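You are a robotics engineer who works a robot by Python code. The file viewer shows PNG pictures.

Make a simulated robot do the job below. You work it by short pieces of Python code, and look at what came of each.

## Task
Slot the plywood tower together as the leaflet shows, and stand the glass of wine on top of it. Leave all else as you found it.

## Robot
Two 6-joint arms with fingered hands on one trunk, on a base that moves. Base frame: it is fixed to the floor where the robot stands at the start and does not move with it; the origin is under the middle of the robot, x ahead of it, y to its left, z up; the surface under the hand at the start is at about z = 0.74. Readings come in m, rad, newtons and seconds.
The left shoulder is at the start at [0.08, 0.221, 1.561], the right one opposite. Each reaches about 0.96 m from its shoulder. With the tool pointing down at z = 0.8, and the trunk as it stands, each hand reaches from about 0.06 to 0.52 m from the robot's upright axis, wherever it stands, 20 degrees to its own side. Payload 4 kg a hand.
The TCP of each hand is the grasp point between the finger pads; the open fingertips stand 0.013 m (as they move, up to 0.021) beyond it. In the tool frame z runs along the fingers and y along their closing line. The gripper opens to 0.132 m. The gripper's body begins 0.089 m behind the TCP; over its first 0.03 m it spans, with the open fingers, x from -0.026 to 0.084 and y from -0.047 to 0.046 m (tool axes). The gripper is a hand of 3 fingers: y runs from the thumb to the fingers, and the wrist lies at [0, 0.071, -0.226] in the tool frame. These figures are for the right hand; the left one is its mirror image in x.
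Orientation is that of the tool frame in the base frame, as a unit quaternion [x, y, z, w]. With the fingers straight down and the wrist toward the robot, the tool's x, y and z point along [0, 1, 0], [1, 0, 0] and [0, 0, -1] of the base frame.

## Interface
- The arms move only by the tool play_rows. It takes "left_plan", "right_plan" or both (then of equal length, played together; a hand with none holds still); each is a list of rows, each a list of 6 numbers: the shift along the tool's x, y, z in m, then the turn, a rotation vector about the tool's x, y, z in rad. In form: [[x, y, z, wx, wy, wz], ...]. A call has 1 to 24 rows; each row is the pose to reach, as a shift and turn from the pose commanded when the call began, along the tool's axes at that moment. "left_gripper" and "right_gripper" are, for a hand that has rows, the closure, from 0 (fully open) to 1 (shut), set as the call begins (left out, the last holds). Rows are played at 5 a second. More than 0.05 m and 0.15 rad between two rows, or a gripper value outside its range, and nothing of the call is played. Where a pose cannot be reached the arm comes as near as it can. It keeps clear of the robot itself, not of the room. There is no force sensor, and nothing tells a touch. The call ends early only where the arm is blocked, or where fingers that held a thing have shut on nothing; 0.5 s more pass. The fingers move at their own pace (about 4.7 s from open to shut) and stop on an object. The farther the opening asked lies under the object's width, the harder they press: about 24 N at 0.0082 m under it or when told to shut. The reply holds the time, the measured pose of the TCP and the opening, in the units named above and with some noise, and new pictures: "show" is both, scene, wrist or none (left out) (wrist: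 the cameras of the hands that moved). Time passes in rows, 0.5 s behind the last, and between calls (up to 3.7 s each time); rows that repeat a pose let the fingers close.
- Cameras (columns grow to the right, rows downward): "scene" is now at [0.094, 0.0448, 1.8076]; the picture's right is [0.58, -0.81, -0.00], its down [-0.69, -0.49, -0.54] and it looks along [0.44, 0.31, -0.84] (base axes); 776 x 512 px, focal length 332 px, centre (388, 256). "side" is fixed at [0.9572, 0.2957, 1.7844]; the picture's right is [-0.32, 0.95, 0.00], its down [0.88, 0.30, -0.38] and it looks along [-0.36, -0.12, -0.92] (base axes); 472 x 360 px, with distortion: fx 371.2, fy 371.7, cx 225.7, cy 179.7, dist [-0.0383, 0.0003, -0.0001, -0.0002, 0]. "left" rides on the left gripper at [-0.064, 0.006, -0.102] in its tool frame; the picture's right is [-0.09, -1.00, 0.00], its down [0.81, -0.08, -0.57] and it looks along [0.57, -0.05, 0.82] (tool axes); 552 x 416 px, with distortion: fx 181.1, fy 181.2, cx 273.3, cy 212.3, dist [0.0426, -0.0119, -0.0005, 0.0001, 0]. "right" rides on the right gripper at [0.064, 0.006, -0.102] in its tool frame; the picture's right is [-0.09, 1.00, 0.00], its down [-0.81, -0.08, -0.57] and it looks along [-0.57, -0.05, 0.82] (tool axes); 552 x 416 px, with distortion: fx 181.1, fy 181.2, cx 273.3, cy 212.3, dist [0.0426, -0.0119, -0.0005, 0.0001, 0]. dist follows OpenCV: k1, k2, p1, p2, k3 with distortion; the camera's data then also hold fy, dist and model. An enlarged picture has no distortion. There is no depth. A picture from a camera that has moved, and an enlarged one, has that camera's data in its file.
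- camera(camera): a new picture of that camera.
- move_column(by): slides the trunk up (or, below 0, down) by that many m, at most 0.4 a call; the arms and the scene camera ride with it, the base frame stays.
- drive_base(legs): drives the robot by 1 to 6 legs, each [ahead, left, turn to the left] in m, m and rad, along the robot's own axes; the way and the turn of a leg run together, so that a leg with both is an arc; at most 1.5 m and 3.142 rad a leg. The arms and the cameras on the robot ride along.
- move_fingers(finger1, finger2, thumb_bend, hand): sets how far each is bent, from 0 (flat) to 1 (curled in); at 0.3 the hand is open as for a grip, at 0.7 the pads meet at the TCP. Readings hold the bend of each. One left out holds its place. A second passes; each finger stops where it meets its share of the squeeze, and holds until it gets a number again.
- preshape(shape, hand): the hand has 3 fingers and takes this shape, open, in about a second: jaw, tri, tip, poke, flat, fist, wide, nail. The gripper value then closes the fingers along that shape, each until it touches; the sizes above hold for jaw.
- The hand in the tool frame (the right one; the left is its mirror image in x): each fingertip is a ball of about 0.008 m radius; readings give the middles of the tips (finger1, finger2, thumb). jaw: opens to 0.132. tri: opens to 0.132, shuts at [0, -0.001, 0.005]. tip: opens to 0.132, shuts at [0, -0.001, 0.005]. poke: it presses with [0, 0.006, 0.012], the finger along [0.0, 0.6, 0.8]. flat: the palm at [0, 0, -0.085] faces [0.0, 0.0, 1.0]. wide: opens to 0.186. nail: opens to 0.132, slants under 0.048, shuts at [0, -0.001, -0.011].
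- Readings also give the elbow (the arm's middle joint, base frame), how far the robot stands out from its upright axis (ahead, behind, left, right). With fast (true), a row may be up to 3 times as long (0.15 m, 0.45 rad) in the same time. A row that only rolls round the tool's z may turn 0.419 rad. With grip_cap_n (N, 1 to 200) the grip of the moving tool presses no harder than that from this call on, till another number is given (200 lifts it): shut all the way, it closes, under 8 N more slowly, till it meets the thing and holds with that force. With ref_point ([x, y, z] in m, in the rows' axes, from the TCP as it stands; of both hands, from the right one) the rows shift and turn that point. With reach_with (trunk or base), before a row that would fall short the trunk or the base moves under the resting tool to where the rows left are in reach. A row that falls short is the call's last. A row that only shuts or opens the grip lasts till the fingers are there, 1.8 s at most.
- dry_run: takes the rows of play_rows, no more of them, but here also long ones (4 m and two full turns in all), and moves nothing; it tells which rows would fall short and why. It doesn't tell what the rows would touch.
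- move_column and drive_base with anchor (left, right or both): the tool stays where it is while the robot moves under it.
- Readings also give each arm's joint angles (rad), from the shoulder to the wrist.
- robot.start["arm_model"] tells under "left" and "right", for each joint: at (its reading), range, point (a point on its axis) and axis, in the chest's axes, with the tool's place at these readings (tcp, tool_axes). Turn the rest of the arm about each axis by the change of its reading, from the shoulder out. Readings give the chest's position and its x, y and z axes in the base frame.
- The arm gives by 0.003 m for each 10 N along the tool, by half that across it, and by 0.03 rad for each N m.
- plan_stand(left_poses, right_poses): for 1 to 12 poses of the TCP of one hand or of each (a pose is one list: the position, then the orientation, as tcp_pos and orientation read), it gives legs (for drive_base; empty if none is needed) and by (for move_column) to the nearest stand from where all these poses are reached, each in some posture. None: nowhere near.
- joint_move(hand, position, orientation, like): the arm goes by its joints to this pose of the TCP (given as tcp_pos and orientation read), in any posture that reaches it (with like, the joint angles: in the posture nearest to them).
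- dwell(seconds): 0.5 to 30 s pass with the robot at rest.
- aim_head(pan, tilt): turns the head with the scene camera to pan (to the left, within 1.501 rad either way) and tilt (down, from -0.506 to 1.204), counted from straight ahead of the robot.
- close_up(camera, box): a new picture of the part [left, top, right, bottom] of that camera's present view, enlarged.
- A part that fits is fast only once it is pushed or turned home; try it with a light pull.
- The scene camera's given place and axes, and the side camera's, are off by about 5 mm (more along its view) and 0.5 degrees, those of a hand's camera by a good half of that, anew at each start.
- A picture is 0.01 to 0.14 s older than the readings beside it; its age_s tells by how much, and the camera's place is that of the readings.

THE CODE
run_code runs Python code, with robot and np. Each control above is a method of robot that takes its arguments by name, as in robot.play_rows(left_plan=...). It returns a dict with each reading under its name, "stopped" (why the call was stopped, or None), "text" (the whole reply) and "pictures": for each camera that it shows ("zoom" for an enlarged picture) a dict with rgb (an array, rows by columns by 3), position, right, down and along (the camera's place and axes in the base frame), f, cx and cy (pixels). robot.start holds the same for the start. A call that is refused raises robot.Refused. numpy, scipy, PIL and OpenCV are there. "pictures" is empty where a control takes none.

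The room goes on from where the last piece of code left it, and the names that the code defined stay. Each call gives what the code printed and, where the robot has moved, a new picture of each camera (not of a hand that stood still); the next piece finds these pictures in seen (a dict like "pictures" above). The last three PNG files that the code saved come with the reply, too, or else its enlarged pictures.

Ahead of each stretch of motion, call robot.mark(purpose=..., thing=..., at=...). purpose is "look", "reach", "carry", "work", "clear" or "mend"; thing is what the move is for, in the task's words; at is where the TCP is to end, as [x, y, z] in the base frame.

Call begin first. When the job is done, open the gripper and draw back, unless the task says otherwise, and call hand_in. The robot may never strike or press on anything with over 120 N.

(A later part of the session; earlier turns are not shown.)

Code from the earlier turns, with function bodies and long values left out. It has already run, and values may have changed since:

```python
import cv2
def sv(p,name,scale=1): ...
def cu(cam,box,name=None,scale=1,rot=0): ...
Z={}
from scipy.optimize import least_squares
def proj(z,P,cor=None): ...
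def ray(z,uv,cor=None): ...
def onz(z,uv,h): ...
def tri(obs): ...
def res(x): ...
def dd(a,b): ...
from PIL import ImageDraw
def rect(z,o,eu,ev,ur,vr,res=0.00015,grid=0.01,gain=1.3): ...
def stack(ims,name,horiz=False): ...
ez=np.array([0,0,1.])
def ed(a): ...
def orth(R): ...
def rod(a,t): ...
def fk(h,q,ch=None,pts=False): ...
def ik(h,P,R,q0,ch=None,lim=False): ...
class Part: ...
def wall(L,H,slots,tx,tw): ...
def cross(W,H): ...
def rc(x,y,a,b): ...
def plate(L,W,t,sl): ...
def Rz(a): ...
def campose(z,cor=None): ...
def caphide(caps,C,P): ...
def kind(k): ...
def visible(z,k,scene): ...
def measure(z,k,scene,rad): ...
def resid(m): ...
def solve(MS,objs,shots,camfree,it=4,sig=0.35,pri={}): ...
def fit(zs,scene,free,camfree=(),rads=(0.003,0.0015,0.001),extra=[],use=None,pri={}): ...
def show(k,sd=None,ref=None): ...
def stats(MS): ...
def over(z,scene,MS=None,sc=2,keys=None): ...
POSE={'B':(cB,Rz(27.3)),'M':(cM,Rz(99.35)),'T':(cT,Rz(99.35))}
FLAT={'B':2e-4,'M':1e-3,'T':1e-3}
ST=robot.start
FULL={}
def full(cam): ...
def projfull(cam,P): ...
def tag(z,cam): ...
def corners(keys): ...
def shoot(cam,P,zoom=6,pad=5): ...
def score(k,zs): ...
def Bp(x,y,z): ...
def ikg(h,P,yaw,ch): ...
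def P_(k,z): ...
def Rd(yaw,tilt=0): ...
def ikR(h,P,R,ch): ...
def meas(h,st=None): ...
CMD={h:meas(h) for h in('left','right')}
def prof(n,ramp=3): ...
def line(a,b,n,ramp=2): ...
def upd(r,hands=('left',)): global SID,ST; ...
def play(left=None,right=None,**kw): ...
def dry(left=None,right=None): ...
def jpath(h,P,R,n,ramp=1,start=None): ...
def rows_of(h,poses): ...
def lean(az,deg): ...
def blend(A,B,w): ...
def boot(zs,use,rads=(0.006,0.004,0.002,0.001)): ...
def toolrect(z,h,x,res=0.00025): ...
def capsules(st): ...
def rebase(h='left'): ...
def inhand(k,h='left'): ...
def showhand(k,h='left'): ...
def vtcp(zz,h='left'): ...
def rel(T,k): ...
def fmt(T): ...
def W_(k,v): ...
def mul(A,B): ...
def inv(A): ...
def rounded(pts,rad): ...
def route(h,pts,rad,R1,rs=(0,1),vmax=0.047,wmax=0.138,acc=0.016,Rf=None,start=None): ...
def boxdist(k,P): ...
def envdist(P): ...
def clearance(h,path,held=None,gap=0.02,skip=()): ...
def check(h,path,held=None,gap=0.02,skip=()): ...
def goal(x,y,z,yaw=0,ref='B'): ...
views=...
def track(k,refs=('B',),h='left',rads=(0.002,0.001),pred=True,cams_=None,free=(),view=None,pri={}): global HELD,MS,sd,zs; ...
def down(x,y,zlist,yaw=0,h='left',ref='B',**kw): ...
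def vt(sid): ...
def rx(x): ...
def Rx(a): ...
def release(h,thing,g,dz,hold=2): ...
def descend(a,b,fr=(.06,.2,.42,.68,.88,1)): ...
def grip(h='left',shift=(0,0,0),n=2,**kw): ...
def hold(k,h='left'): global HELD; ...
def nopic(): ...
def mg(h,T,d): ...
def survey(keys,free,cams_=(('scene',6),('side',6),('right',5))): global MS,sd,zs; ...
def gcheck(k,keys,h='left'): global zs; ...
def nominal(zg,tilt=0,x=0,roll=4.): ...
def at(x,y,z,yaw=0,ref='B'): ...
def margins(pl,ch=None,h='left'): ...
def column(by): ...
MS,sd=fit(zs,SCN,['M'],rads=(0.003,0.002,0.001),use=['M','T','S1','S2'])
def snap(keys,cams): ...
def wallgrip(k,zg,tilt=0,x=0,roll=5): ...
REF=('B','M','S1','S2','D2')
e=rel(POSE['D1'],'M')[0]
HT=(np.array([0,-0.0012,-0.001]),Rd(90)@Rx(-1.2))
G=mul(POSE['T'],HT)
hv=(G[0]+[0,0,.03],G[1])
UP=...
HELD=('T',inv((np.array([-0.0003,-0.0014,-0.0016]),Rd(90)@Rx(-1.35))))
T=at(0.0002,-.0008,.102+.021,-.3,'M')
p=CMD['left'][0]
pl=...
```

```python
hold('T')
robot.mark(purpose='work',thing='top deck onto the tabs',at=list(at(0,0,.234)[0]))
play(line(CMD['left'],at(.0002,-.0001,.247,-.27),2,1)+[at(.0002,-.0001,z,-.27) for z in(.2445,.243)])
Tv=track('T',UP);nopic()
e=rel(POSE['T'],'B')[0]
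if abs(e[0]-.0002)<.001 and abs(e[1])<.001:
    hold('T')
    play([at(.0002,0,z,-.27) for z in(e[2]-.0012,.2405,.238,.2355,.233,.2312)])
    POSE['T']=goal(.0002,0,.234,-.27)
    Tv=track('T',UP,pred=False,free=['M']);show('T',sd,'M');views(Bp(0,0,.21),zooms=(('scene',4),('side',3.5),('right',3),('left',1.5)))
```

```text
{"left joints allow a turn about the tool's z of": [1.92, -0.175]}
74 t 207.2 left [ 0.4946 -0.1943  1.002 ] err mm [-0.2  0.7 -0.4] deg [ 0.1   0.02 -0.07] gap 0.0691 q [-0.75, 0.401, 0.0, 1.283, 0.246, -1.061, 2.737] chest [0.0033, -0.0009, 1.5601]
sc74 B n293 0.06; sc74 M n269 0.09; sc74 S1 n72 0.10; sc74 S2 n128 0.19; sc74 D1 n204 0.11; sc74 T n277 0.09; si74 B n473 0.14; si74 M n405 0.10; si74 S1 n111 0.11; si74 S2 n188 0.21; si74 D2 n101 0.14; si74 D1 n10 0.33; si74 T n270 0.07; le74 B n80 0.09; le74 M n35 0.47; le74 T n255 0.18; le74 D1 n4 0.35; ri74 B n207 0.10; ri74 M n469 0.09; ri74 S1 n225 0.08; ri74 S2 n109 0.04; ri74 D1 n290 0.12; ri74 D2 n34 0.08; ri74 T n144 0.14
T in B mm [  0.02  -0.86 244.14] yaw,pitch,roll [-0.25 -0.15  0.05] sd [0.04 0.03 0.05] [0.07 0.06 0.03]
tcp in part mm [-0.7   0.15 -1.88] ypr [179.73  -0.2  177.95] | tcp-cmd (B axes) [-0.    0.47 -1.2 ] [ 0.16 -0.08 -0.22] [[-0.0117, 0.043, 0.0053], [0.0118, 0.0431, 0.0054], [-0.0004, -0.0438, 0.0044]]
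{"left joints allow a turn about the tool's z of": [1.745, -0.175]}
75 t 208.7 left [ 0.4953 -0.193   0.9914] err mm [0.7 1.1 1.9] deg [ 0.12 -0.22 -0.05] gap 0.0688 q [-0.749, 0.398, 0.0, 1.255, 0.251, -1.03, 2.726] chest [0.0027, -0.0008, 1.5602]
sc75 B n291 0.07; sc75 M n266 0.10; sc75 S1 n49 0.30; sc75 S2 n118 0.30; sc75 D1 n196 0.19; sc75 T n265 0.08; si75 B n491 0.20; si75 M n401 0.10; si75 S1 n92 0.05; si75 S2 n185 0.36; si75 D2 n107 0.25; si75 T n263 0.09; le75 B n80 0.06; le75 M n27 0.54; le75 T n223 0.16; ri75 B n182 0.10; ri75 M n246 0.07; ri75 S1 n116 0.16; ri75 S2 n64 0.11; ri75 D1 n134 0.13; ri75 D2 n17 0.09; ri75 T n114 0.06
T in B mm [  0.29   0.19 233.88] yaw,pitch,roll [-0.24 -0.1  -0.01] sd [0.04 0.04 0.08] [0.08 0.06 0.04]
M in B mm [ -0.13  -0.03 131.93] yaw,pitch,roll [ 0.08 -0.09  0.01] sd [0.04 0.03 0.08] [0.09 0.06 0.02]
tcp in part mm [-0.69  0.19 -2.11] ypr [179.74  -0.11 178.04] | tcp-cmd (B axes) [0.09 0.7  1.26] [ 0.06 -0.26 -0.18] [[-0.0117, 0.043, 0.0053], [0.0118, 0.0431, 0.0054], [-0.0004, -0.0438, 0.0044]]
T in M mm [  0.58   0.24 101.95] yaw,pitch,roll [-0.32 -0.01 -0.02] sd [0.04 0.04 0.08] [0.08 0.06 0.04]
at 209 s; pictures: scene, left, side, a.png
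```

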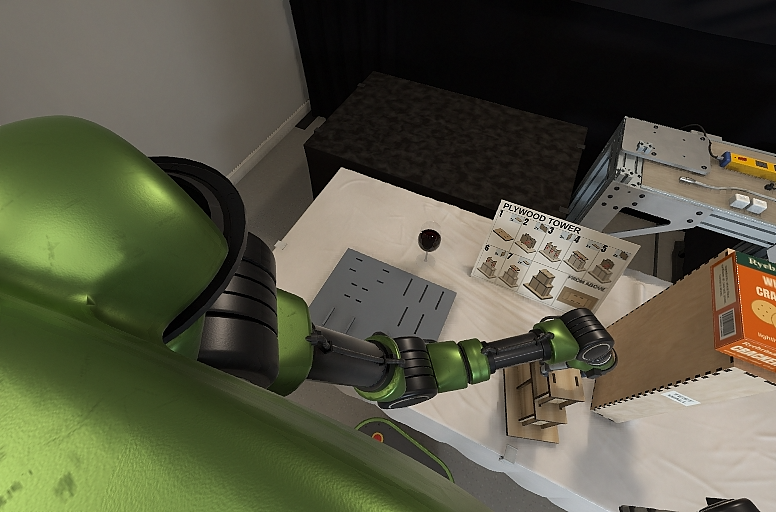

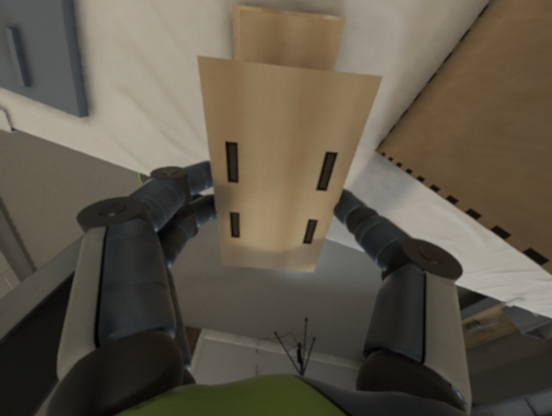

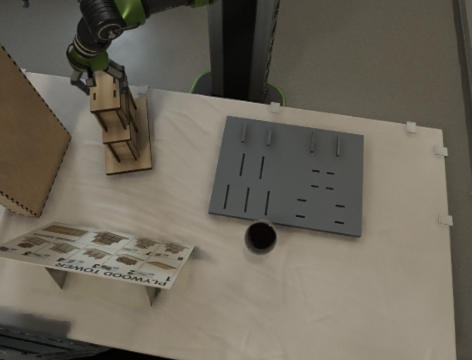

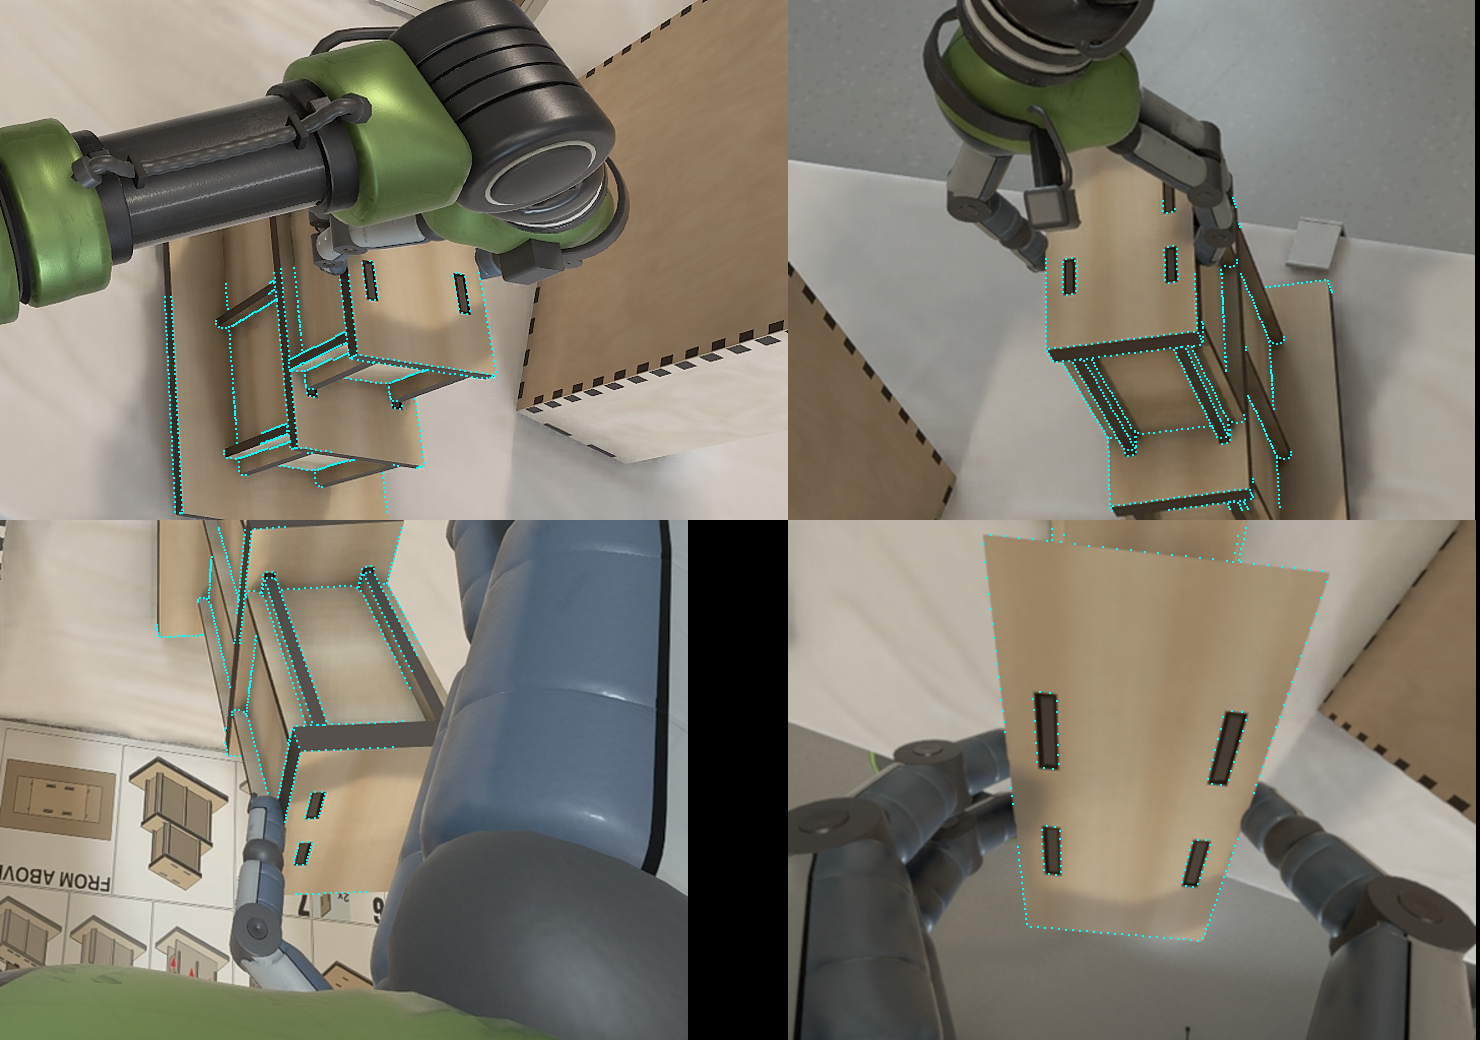

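```python
sg,dg=Z['s_glass'],Z['d_glass']
foot=[(sg,np.array(p)/2) for p in[(611,670),(842,690),(655,750),(815,745),(800,607),(660,597)]]+[(dg,np.array(p)/3) for p in[(380,850),(450,1005),(830,930),(790,1000)]]
rim=[(sg,np.array(p)/2) for p in[(800,198),(687,275),(915,290),(800,382),(740,366),(860,372),(720,222),(885,228)]]+[(dg,np.array(p)/3) for p in[(725,284),(495,500),(725,745),(600,705),(880,700),(850,320),(620,310)]]
def rr(x): return [np.linalg.norm(onz(z,p,0.742)[:2]-x[:2])-x[2] for z,p in foot]+[np.linalg.norm(onz(z,p,x[3])[:2]-x[:2])-x[4] for z,p in rim]
s=least_squares(rr,[.717,.304,.038,.95,.032],x_scale=1e-3);print(s.x,(s.fun*1000).round(1))
GL=np.r_[s.x[:2],0.74]
def radius(z,uv):
    p,d=ray(z,uv);t=(GL-p)[:2]@d[:2]/(d[:2]@d[:2]);q=p+t*d;return np.linalg.norm((q-GL)[:2]).round(4),(q[2]-0.74).round(4)
for uv in[(687,262),(668,320),(650,360),(637,400),(632,440),(640,490),(680,545),(915,290),(917,350),(920,420),(912,480),(880,535)]: print(uv,radius(sg,np.array(uv)/2))
ims=[]
def undist(z):
    K=np.array([[z['f'],0,z['cx']],[0,z['fy'],z['cy']],[0,0,1]]);return dict(z,rgb=cv2.undistort(z['rgb'],K,z['dist']))
for sid in(2,27,33,67):
    z=undist(dict(FULL[('left',sid)],shot=('left',sid)));C=campose(z)[0];d=GL-C;d[2]=0;d/=np.linalg.norm(d)
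    ims.append(rect(z,GL,np.cross(d,ez),ez,(-.055,.055),(-.02,.25),0.0003,0.02))
stack(ims,'a.png',True)
```

```text
[0.7153 0.3037 0.0365 0.9446 0.0312] [ 0.4 -0.1 -0.3 -0.5  0.2 -0.1  0.3 -0.1 -0.   0.   0.5 -0.1  0.3  0.6  0.9  0.5 -0.3  1.5 -0.3 -0.9 -0.7 -0.5 -0.4 -0.1 -0.8]
(687, 262) (np.float64(0.0316), np.float64(0.2093))
(668, 320) (np.float64(0.0345), np.float64(0.1825))
(650, 360) (np.float64(0.038), np.float64(0.1631))
(637, 400) (np.float64(0.0401), np.float64(0.1435))
(632, 440) (np.float64(0.04), np.float64(0.1235))
(640, 490) (np.float64(0.0356), np.float64(0.0984))
(680, 545) (np.float64(0.0213), np.float64(0.0719))
(915, 290) (np.float64(0.0306), np.float64(0.2143))
(917, 350) (np.float64(0.0348), np.float64(0.1888))
(920, 420) (np.float64(0.04), np.float64(0.1579))
(912, 480) (np.float64(0.0418), np.float64(0.1289))
(880, 535) (np.float64(0.0365), np.float64(0.0978))
at 209 s; pictures: a.png
```

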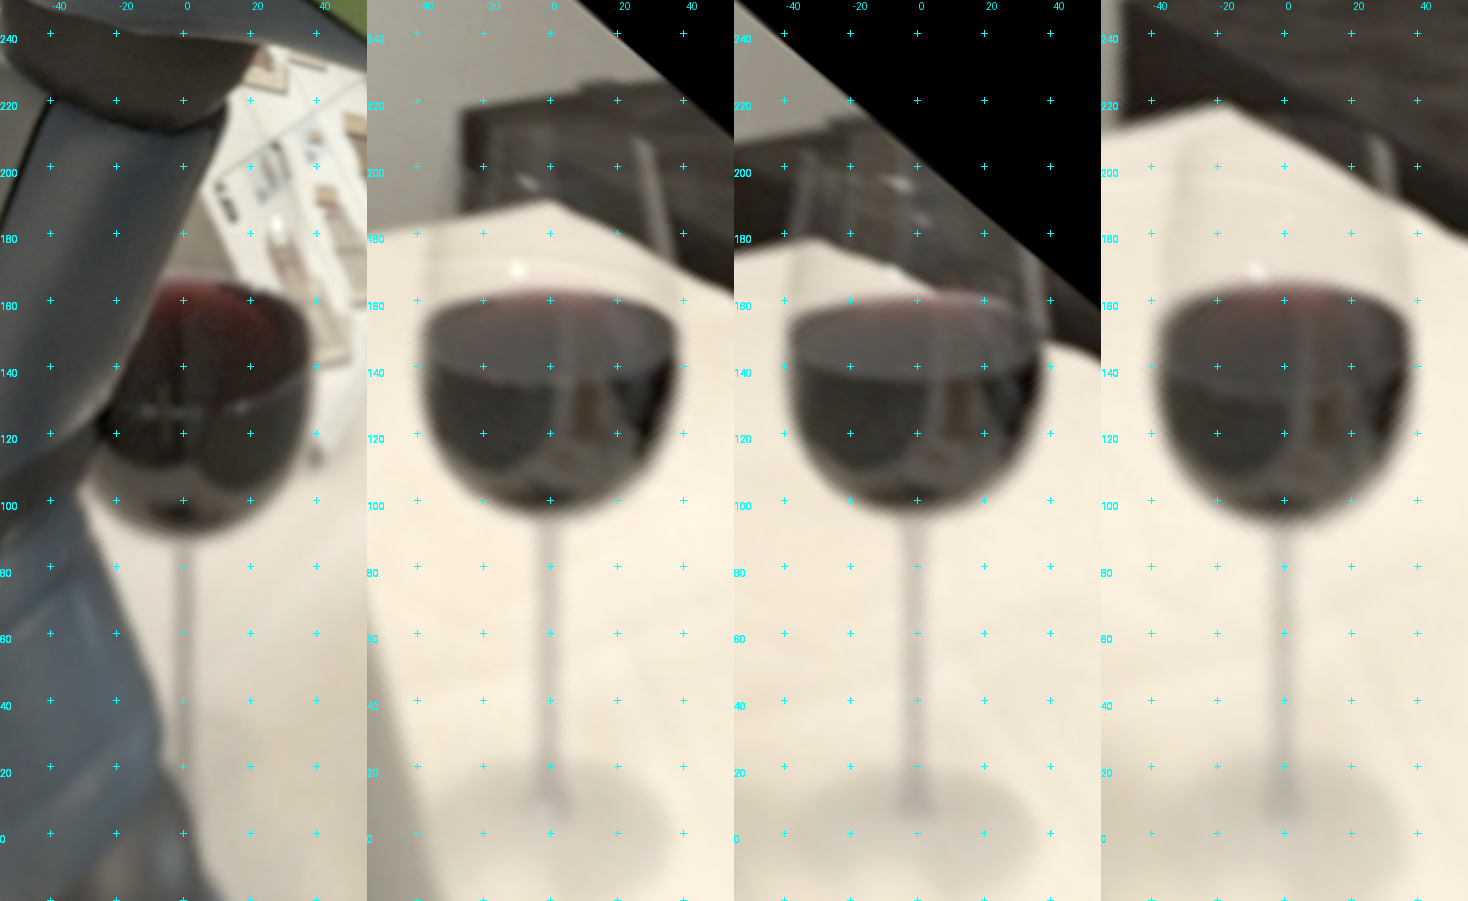

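```python
GL=np.array([0.7152,0.3037,0.74]);TOP=POSE['T'][0].copy();print(TOP)
def Rs(az,pitch):
    z=ed(az)*np.cos(np.radians(pitch))-ez*np.sin(np.radians(pitch));y=ed(az+90);return np.stack([np.cross(y,z),y,z],1)
ch=np.array(ST['chest position'])
for dz in(-.1,-.15):
  for pt in(10,20,30):
    for nm,P,azs in(('pick',GL+[0,0,.138],(-10,10,25)),('place',TOP+[0,0,.138],(-63,-45,-30)),('hover',TOP+[0,0,.17],(-45,))):
        print(dz,pt,nm,[(a,round(float(m),2),q[[0,1,3,4,5,6]].round(2).tolist()) for a in azs for m,q in [ikR('left',P,Rs(a,pt),ch+[0,0,dz])]])
```

```text
[ 0.4951 -0.1933  0.9929]
-0.1 10 pick [(-10, -0.13, [0.42, 0.56, 0.32, 1.64, -1.28, -0.57]), (10, 0.37, [0.28, 0.27, 0.82, 1.84, -0.84, -0.42]), (25, 0.44, [0.14, 0.22, 0.89, -0.94, 0.51, 2.5])]
-0.1 10 place [(-63, 0.59, [-0.44, 0.13, 1.78, 1.37, -1.42, 0.48]), (-45, 0.63, [-0.58, -0.0, 1.93, 1.16, -1.02, 0.63]), (-30, 0.58, [-0.74, -0.05, 1.98, 0.82, -0.69, 0.93])]
-0.1 10 hover [(-45, 0.56, [-0.58, 0.02, 2.0, 1.11, -1.06, 0.73])]
-0.1 20 pick [(-10, 0.27, [0.41, 0.42, 0.72, 1.43, -1.23, -0.14]), (10, 0.55, [0.28, 0.23, 1.0, 1.52, -0.8, 0.02]), (25, 0.61, [0.15, 0.19, 1.06, 1.64, -0.42, 0.04])]
-0.1 20 place [(-63, 0.5, [-0.46, 0.17, 1.83, 1.25, -1.51, 0.7]), (-45, 0.58, [-0.59, 0.05, 1.98, 1.0, -1.16, 0.91]), (-30, 0.53, [-0.74, 0.01, 2.04, 0.66, -0.89, 1.2])]
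-0.1 20 hover [(-45, 0.52, [-0.59, 0.09, 2.04, 0.97, -1.21, 0.99])]
-0.1 30 pick [(-10, 0.42, [0.39, 0.4, 0.87, 1.25, -1.25, 0.15]), (10, 0.66, [0.27, 0.24, 1.11, 1.24, -0.84, 0.4]), (25, 0.72, [0.16, 0.19, 1.17, 1.13, -0.5, 0.65])]
-0.1 30 place [(-63, 0.39, [-0.48, 0.24, 1.85, 1.14, -1.62, 0.91]), (-45, 0.57, [-0.6, 0.13, 2.0, 0.9, -1.32, 1.13]), (-30, 0.51, [-0.73, 0.09, 2.06, 0.59, -1.11, 1.4])]
-0.1 30 hover [(-45, 0.52, [-0.6, 0.17, 2.05, 0.88, -1.38, 1.2])]
-0.15 10 pick [(-10, 0.41, [0.42, 0.35, 0.86, 1.53, -1.28, -0.22]), (10, 0.66, [0.28, 0.18, 1.11, 1.65, -0.81, -0.15]), (25, 0.71, [0.14, 0.14, 1.16, 1.85, -0.42, -0.25])]
-0.15 10 place [(-63, 0.56, [-0.44, 0.16, 1.88, 1.35, -1.45, 0.62]), (-45, 0.53, [-0.58, 0.04, 2.04, 1.09, -1.08, 0.79]), (-30, 0.48, [-0.74, -0.01, 2.09, 0.7, -0.8, 1.08])]
-0.15 10 hover [(-45, 0.47, [-0.58, 0.08, 2.09, 1.04, -1.13, 0.88])]
-0.15 20 pick [(-10, 0.58, [0.41, 0.32, 1.03, 1.36, -1.27, 0.08]), (10, 0.79, [0.28, 0.17, 1.24, 1.36, -0.82, 0.26]), (25, 0.84, [0.15, 0.13, 1.29, 1.27, -0.44, 0.44])]
-0.15 20 place [(-63, 0.46, [-0.46, 0.23, 1.92, 1.24, -1.55, 0.84]), (-45, 0.49, [-0.59, 0.11, 2.07, 0.95, -1.24, 1.04]), (-30, 0.44, [-0.74, 0.07, 2.13, 0.6, -1.02, 1.31])]
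-0.15 20 hover [(-45, 0.44, [-0.59, 0.16, 2.12, 0.93, -1.3, 1.12])]
-0.15 30 pick [(-10, 0.67, [0.39, 0.34, 1.12, 1.19, -1.31, 0.33]), (10, 0.86, [0.27, 0.2, 1.31, 1.12, -0.9, 0.6]), (25, 0.91, [0.16, 0.16, 1.36, 0.9, -0.59, 0.91])]
-0.15 30 place [(-63, 0.33, [-0.48, 0.3, 1.93, 1.15, -1.67, 1.03]), (-45, 0.49, [-0.6, 0.2, 2.08, 0.87, -1.42, 1.24]), (-30, 0.43, [-0.73, 0.16, 2.13, 0.55, -1.23, 1.49])]
-0.15 30 hover [(-45, 0.45, [-0.6, 0.25, 2.11, 0.86, -1.48, 1.31])]
at 209 s; pictures: none, as the robot has not moved
```

```python
release('left','top deck',0.3,0.042,hold=3)
RG=Rs(0,20);GG=(GL+[0,0,.138]-0.0025*RG[:,2],RG);pre=(GG[0]-0.075*RG[:,2],RG)
pl=route('left',[np.r_[.51,-.07,1.045],np.r_[.58,.22,1.035],pre[0]+[0,0,.12]],[(.06,.06),(.1,.07)],RG,rs=(0.12,1))
if check('left',pl,None,0.12) and len(pl)<=24 and ST['left_finger_gap']>0.085:
    robot.mark(purpose='reach',thing='glass of wine',at=list(GG[0]))
    play(pl,left_gripper=0.12)
    ALL=['B','M','T','S1','S2','D2','D1']
    survey(ALL,['M','T'])
    if not ST['stopped']:
        column(-0.12);RPOSE=None
        ims=[]
        for cam,zm in(('left',1.6),('scene',5),('side',4)):
            ims.append(over(shoot(cam,GL+[-.02,0,.13],zm)[0],[],None,1))
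        stack(ims,'a.png',True)
else: margins(pl)
```

```text
{"left joints allow a turn about the tool's z of": [2.269, -0.175]}
76 t 211.4 left [ 0.4936 -0.1931  1.0316] err mm [-1.   1.   0.1] deg [ 0.1  -0.11 -0.05] gap 0.0912 q [-0.75, 0.398, 0.0, 1.374, 0.236, -1.145, 2.761] chest [0.0032, -0.0008, 1.5601]
15 rows; min margin 0.26
clear 32T* 27T* 29T* 34T* 40T* 66T* 101T* 137T* 163glass* 137glass* 112glass* 88glass* 75glass* 71glass* 71glass*
every row is in reach
{"left joints allow a turn about the tool's z of": [4.189, -1.571]}
77 t 215.6 left [0.6406 0.3067 1.0261] err mm [-1.8  3.   1.6] deg [-0.07 -0.21  0.09] gap 0.1159 q [0.421, 0.023, 0.0, 1.412, 1.346, -1.129, 0.197] chest [0.0017, 0.0005, 1.5611]
M in B mm [ -0.14  -0.03 131.94] yaw,pitch,roll [ 0.08 -0.07  0.  ] sd [0.04 0.03 0.07] [0.08 0.06 0.02]
T in B mm [  0.26   0.2  233.9 ] yaw,pitch,roll [-0.26 -0.05  0.04] sd [0.04 0.03 0.08] [0.07 0.06 0.03]
78 t 217.5 left [0.6409 0.3056 0.9051] err mm [-1.5  1.9  0.6] deg [-0.07 -0.21  0.09] gap 0.1159 q [0.419, 0.023, 0.0, 1.414, 1.344, -1.127, 0.199] chest [0.0021, -0.0, 1.4401]
78 t 217.5 right [ 0.3105 -0.4218  0.9399] err mm [0.5 1.  1.3] deg [0.11 0.03 0.  ] gap 0.132 q [0.628, -0.349, 0.0, 2.295, -0.288, -1.309, -2.707] chest [0.0021, -0.0, 1.4401]
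at 217 s; pictures: scene, right, left, side, a.png
```

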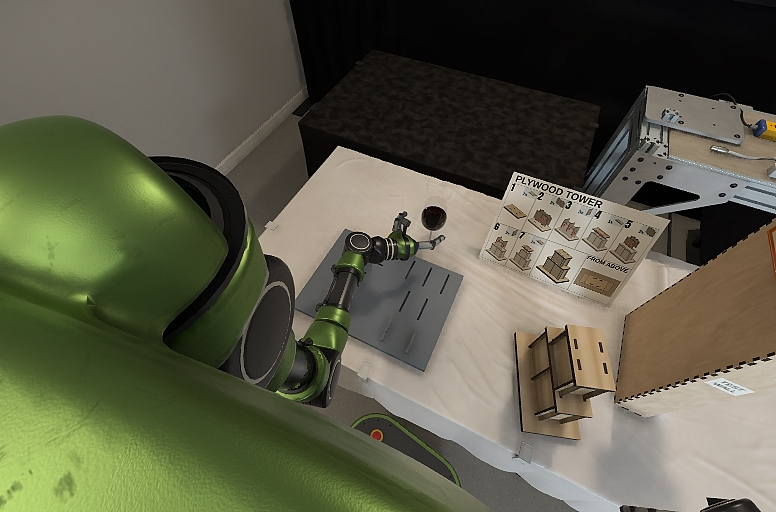

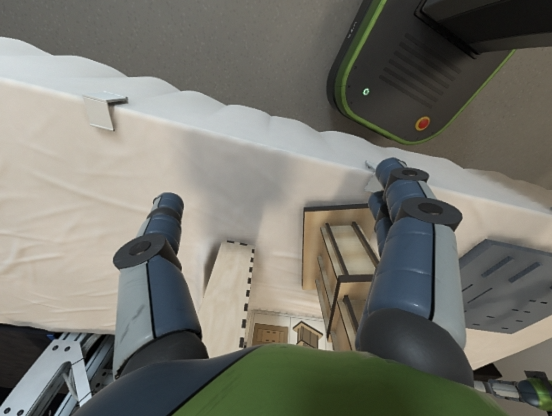

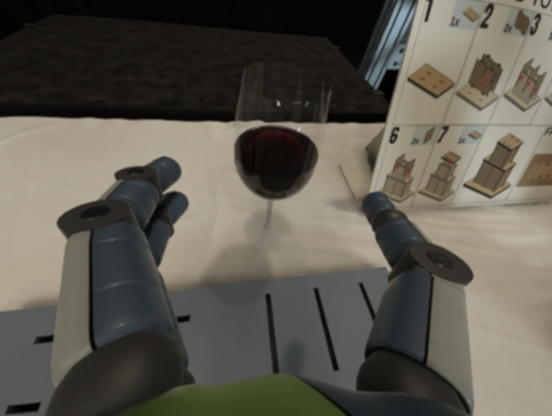

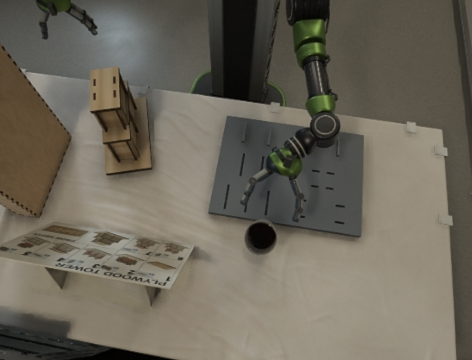

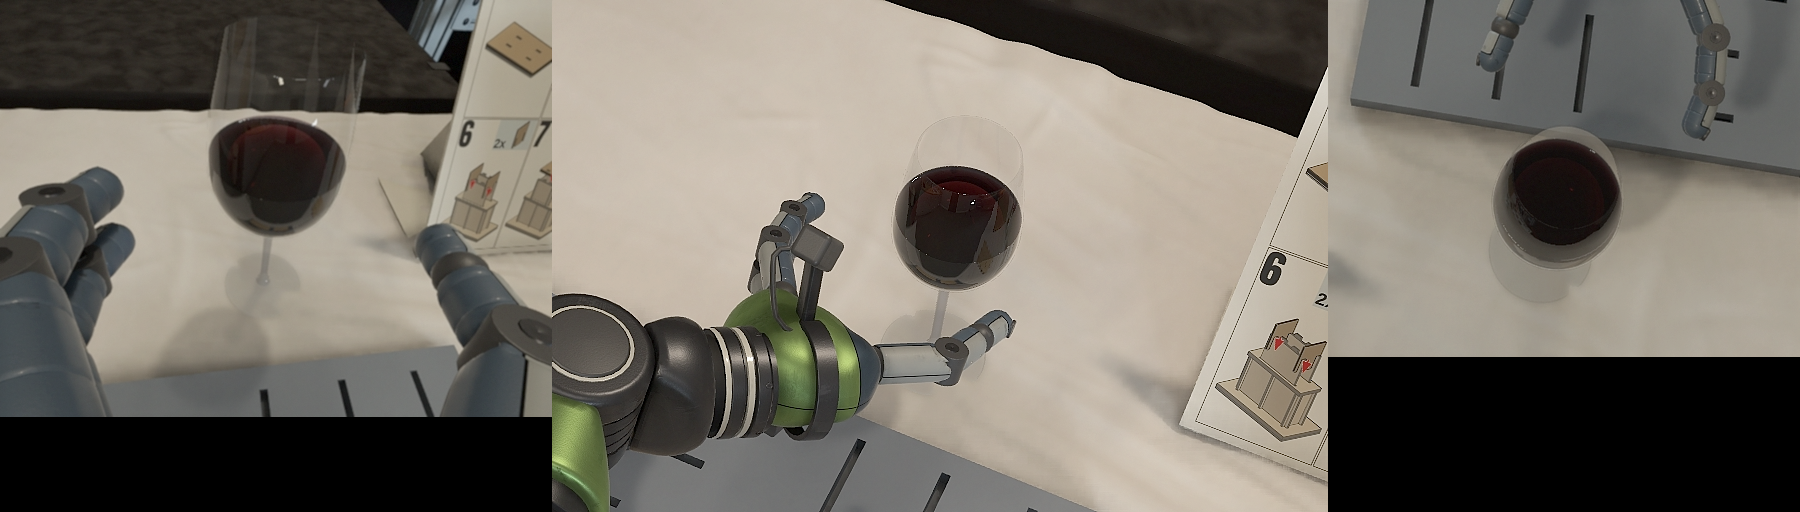

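```python
PROF=np.array([(0.097,0.004),(0.100,.016),(0.106,.026),(0.115,.034),(0.125,.0385),(0.136,.040),(0.15,.0393),(0.17,.0368),(0.19,.0335),(0.2046,.0312)])
def gover(z,T,sc=2):
    im=over(z,[],None,sc);d=ImageDraw.Draw(im);C=campose(z)[0];c=T[1].T@(C-T[0]);pts=[]
    for h,r in((0.002,.0365),(.2046,.0312)): pts+=[[r*np.cos(a),r*np.sin(a),h] for a in np.linspace(0,6.28,50)]
    from scipy.interpolate import PchipInterpolator
    f=PchipInterpolator(PROF[:,0],PROF[:,1])
    for h in np.r_[np.arange(.01,.095,.006),np.arange(.0975,.204,.0025)]:
        r,dr=(f(h),f(h,1)) if h>.097 else (.0037,0);k=(r+dr*(c[2]-h))/np.hypot(*c[:2])
        if abs(k)<1:
            for sg in(-1,1): a=np.arctan2(c[1],c[0])+sg*np.arccos(k);pts.append([r*np.cos(a),r*np.sin(a),h])
    for u,v in proj(z,T[0]+np.array(pts)@T[1].T)*sc: d.rectangle([u-1,v-1,u,v],fill=(0,255,255))
    return im
GT=(GL,np.eye(3))
def gviews(T,cams_=(('left',2),('scene',5),('side',5))):
    for (cam,zm),n in zip(cams_,'abc'):
        z=shoot(cam,T[0]+[0,0,.145 if cam=='left' else .11],zm)
        if z: gover(z[0],T,900/z[0]['rgb'].shape[0]).save(n+'.png')
gviews(GT)
```

```text
at 217 s; pictures: a.png, b.png, c.png
```

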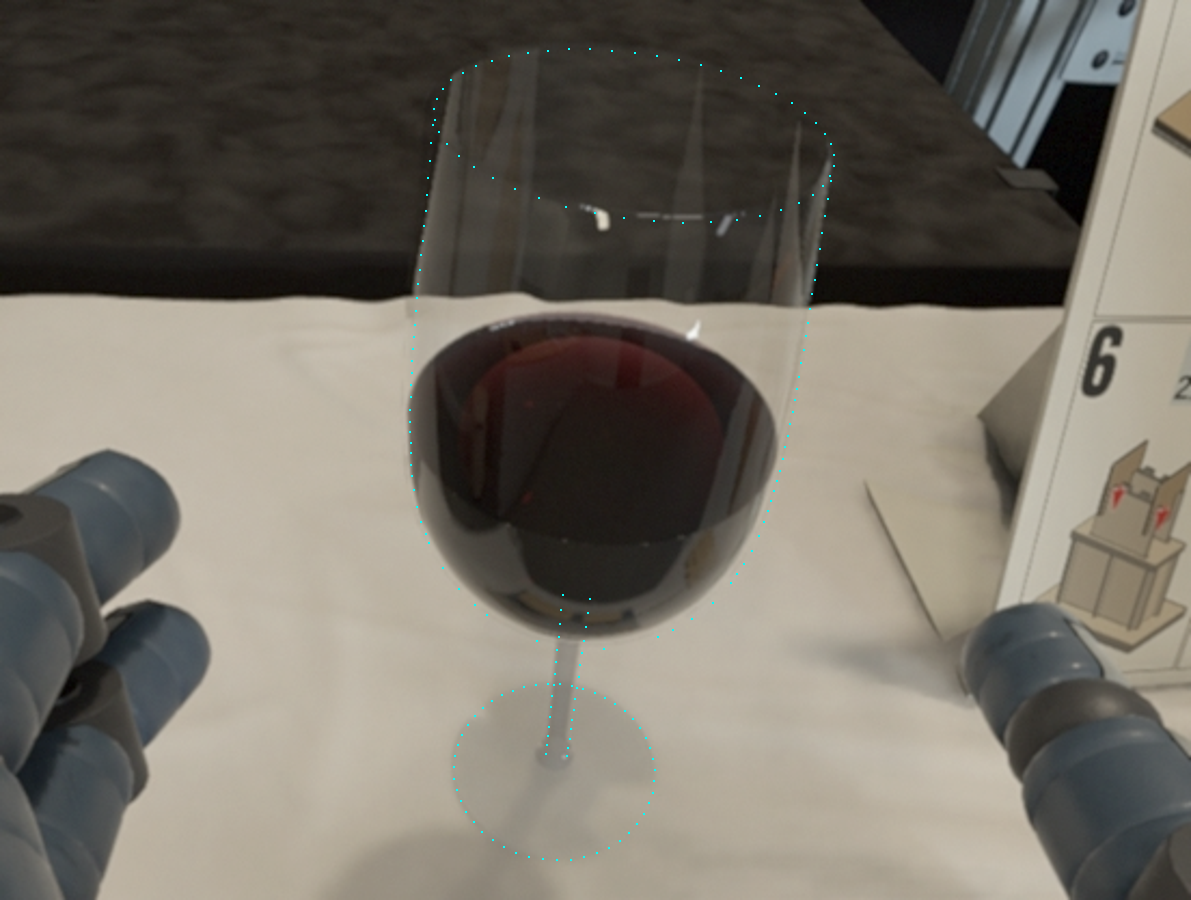

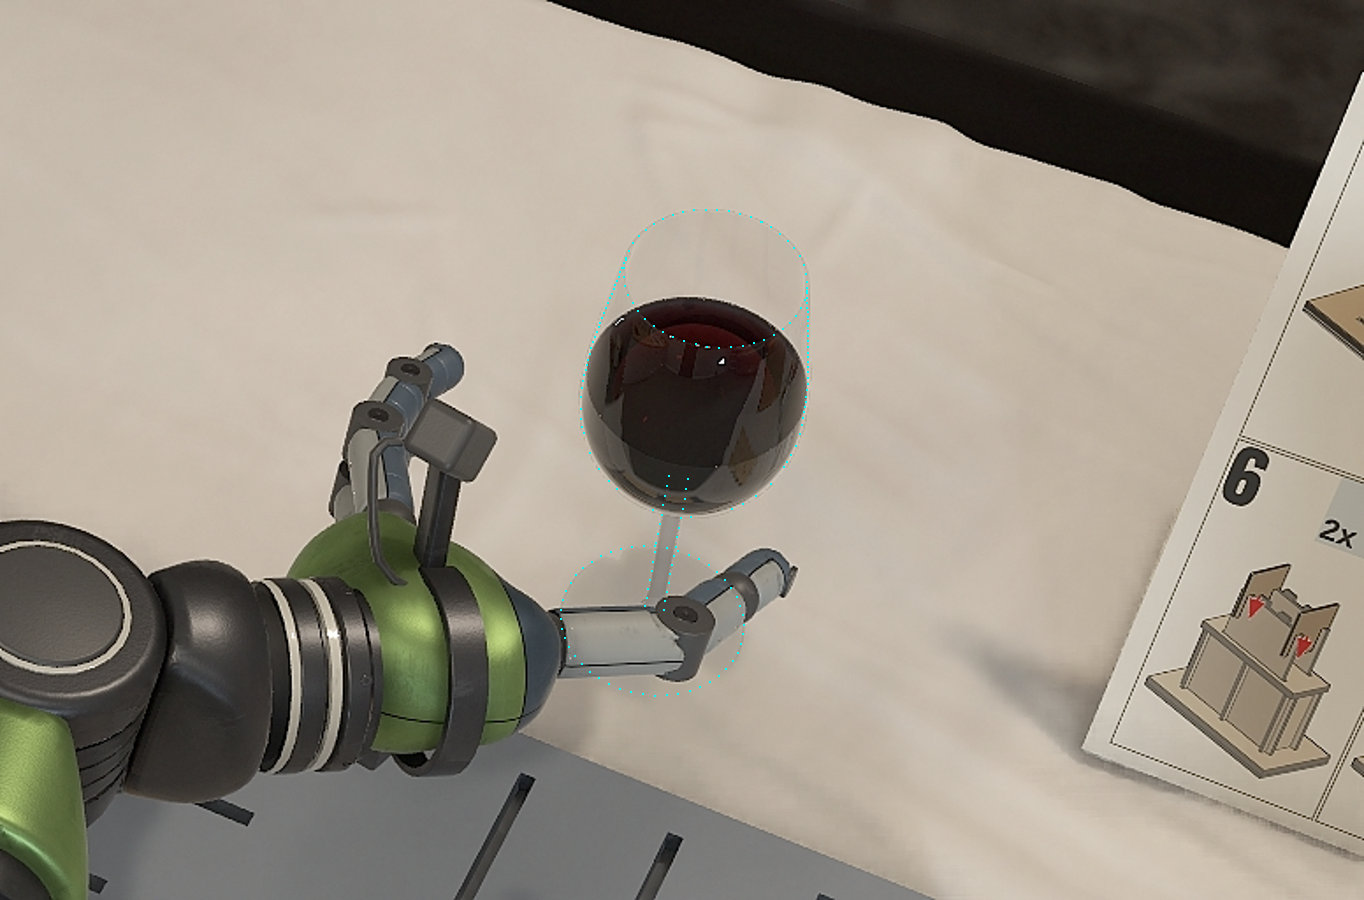

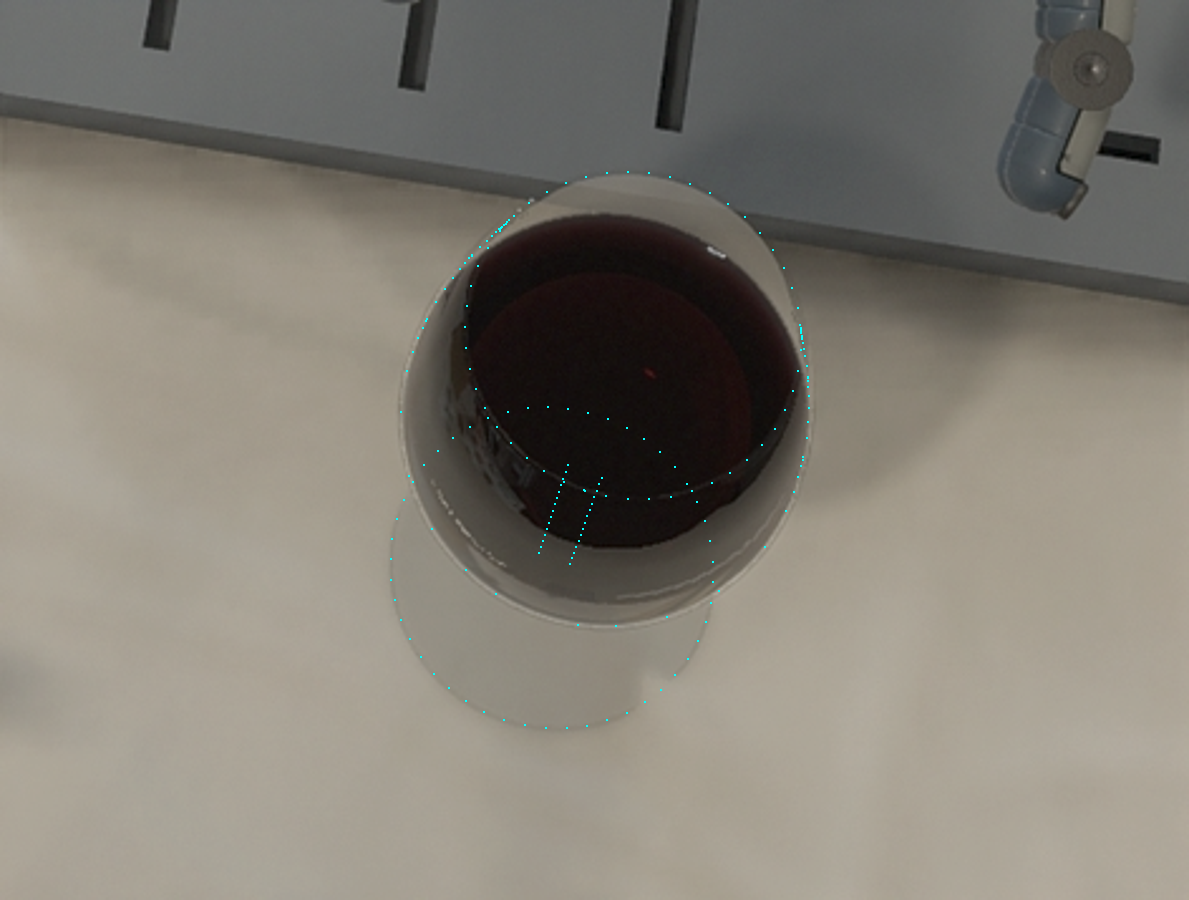

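```python
GG=(GL+[0.0013,-0.0028,.1405]-0.0025*RG[:,2],RG)
pl=line(CMD['left'],GG,7)
print(robot.dry_run(left_plan=rows_of('left',pl))['text'])
play(pl,left_gripper=0.25)
print(np.array(ST['left_tcp_pos'])-GL,ST['left_fingertips'])
if np.linalg.norm(np.array(ST['left_tcp_pos'])-GG[0])<0.005:
    grip(n=5,grip_cap_n=15);print(ST['left_fingertips'],ST['left_bend'])
gviews(GT,(('left',1.3),('scene',5),('side',4)))
```

```text
every row is in reach
left fingertips at the last pose, as now bent (base frame): [[0.722, 0.369, 0.892], [0.713, 0.369, 0.869], [0.717, 0.236, 0.881]]
{"left joints allow a turn about the tool's z of": [4.189, -1.396]}
79 t 219.2 left [0.7123 0.3026 0.8816] err mm [-1.9  1.7  0.2] deg [-0.07 -0.21  0.09] gap 0.1005 q [0.351, 0.239, 0.0, 1.066, 1.421, -1.037, 0.066] chest [0.0025, 0.0002, 1.4404]
[-0.0029 -0.0011  0.1416] [[-0.0116, 0.0582, 0.0052], [0.0114, 0.0583, 0.0052], [0.0003, -0.0593, 0.0039]]
{"left joints allow a turn about the tool's z of": [4.189, -1.396]}
80 t 221.6 left [0.7128 0.3023 0.8818] err mm [-1.4  1.4  0.4] deg [-0.07 -0.21  0.09] gap 0.0728 q [0.349, 0.239, 0.0, 1.066, 1.421, -1.035, 0.068] chest [0.0025, 0.0002, 1.4404]
[[-0.0115, 0.0447, 0.0051], [0.0119, 0.0459, 0.0048], [0.0003, -0.0446, 0.0035]] [0.48, 0.47, 0.48]
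at 222 s; pictures: scene, left, side, a.png, b.png, c.png
```

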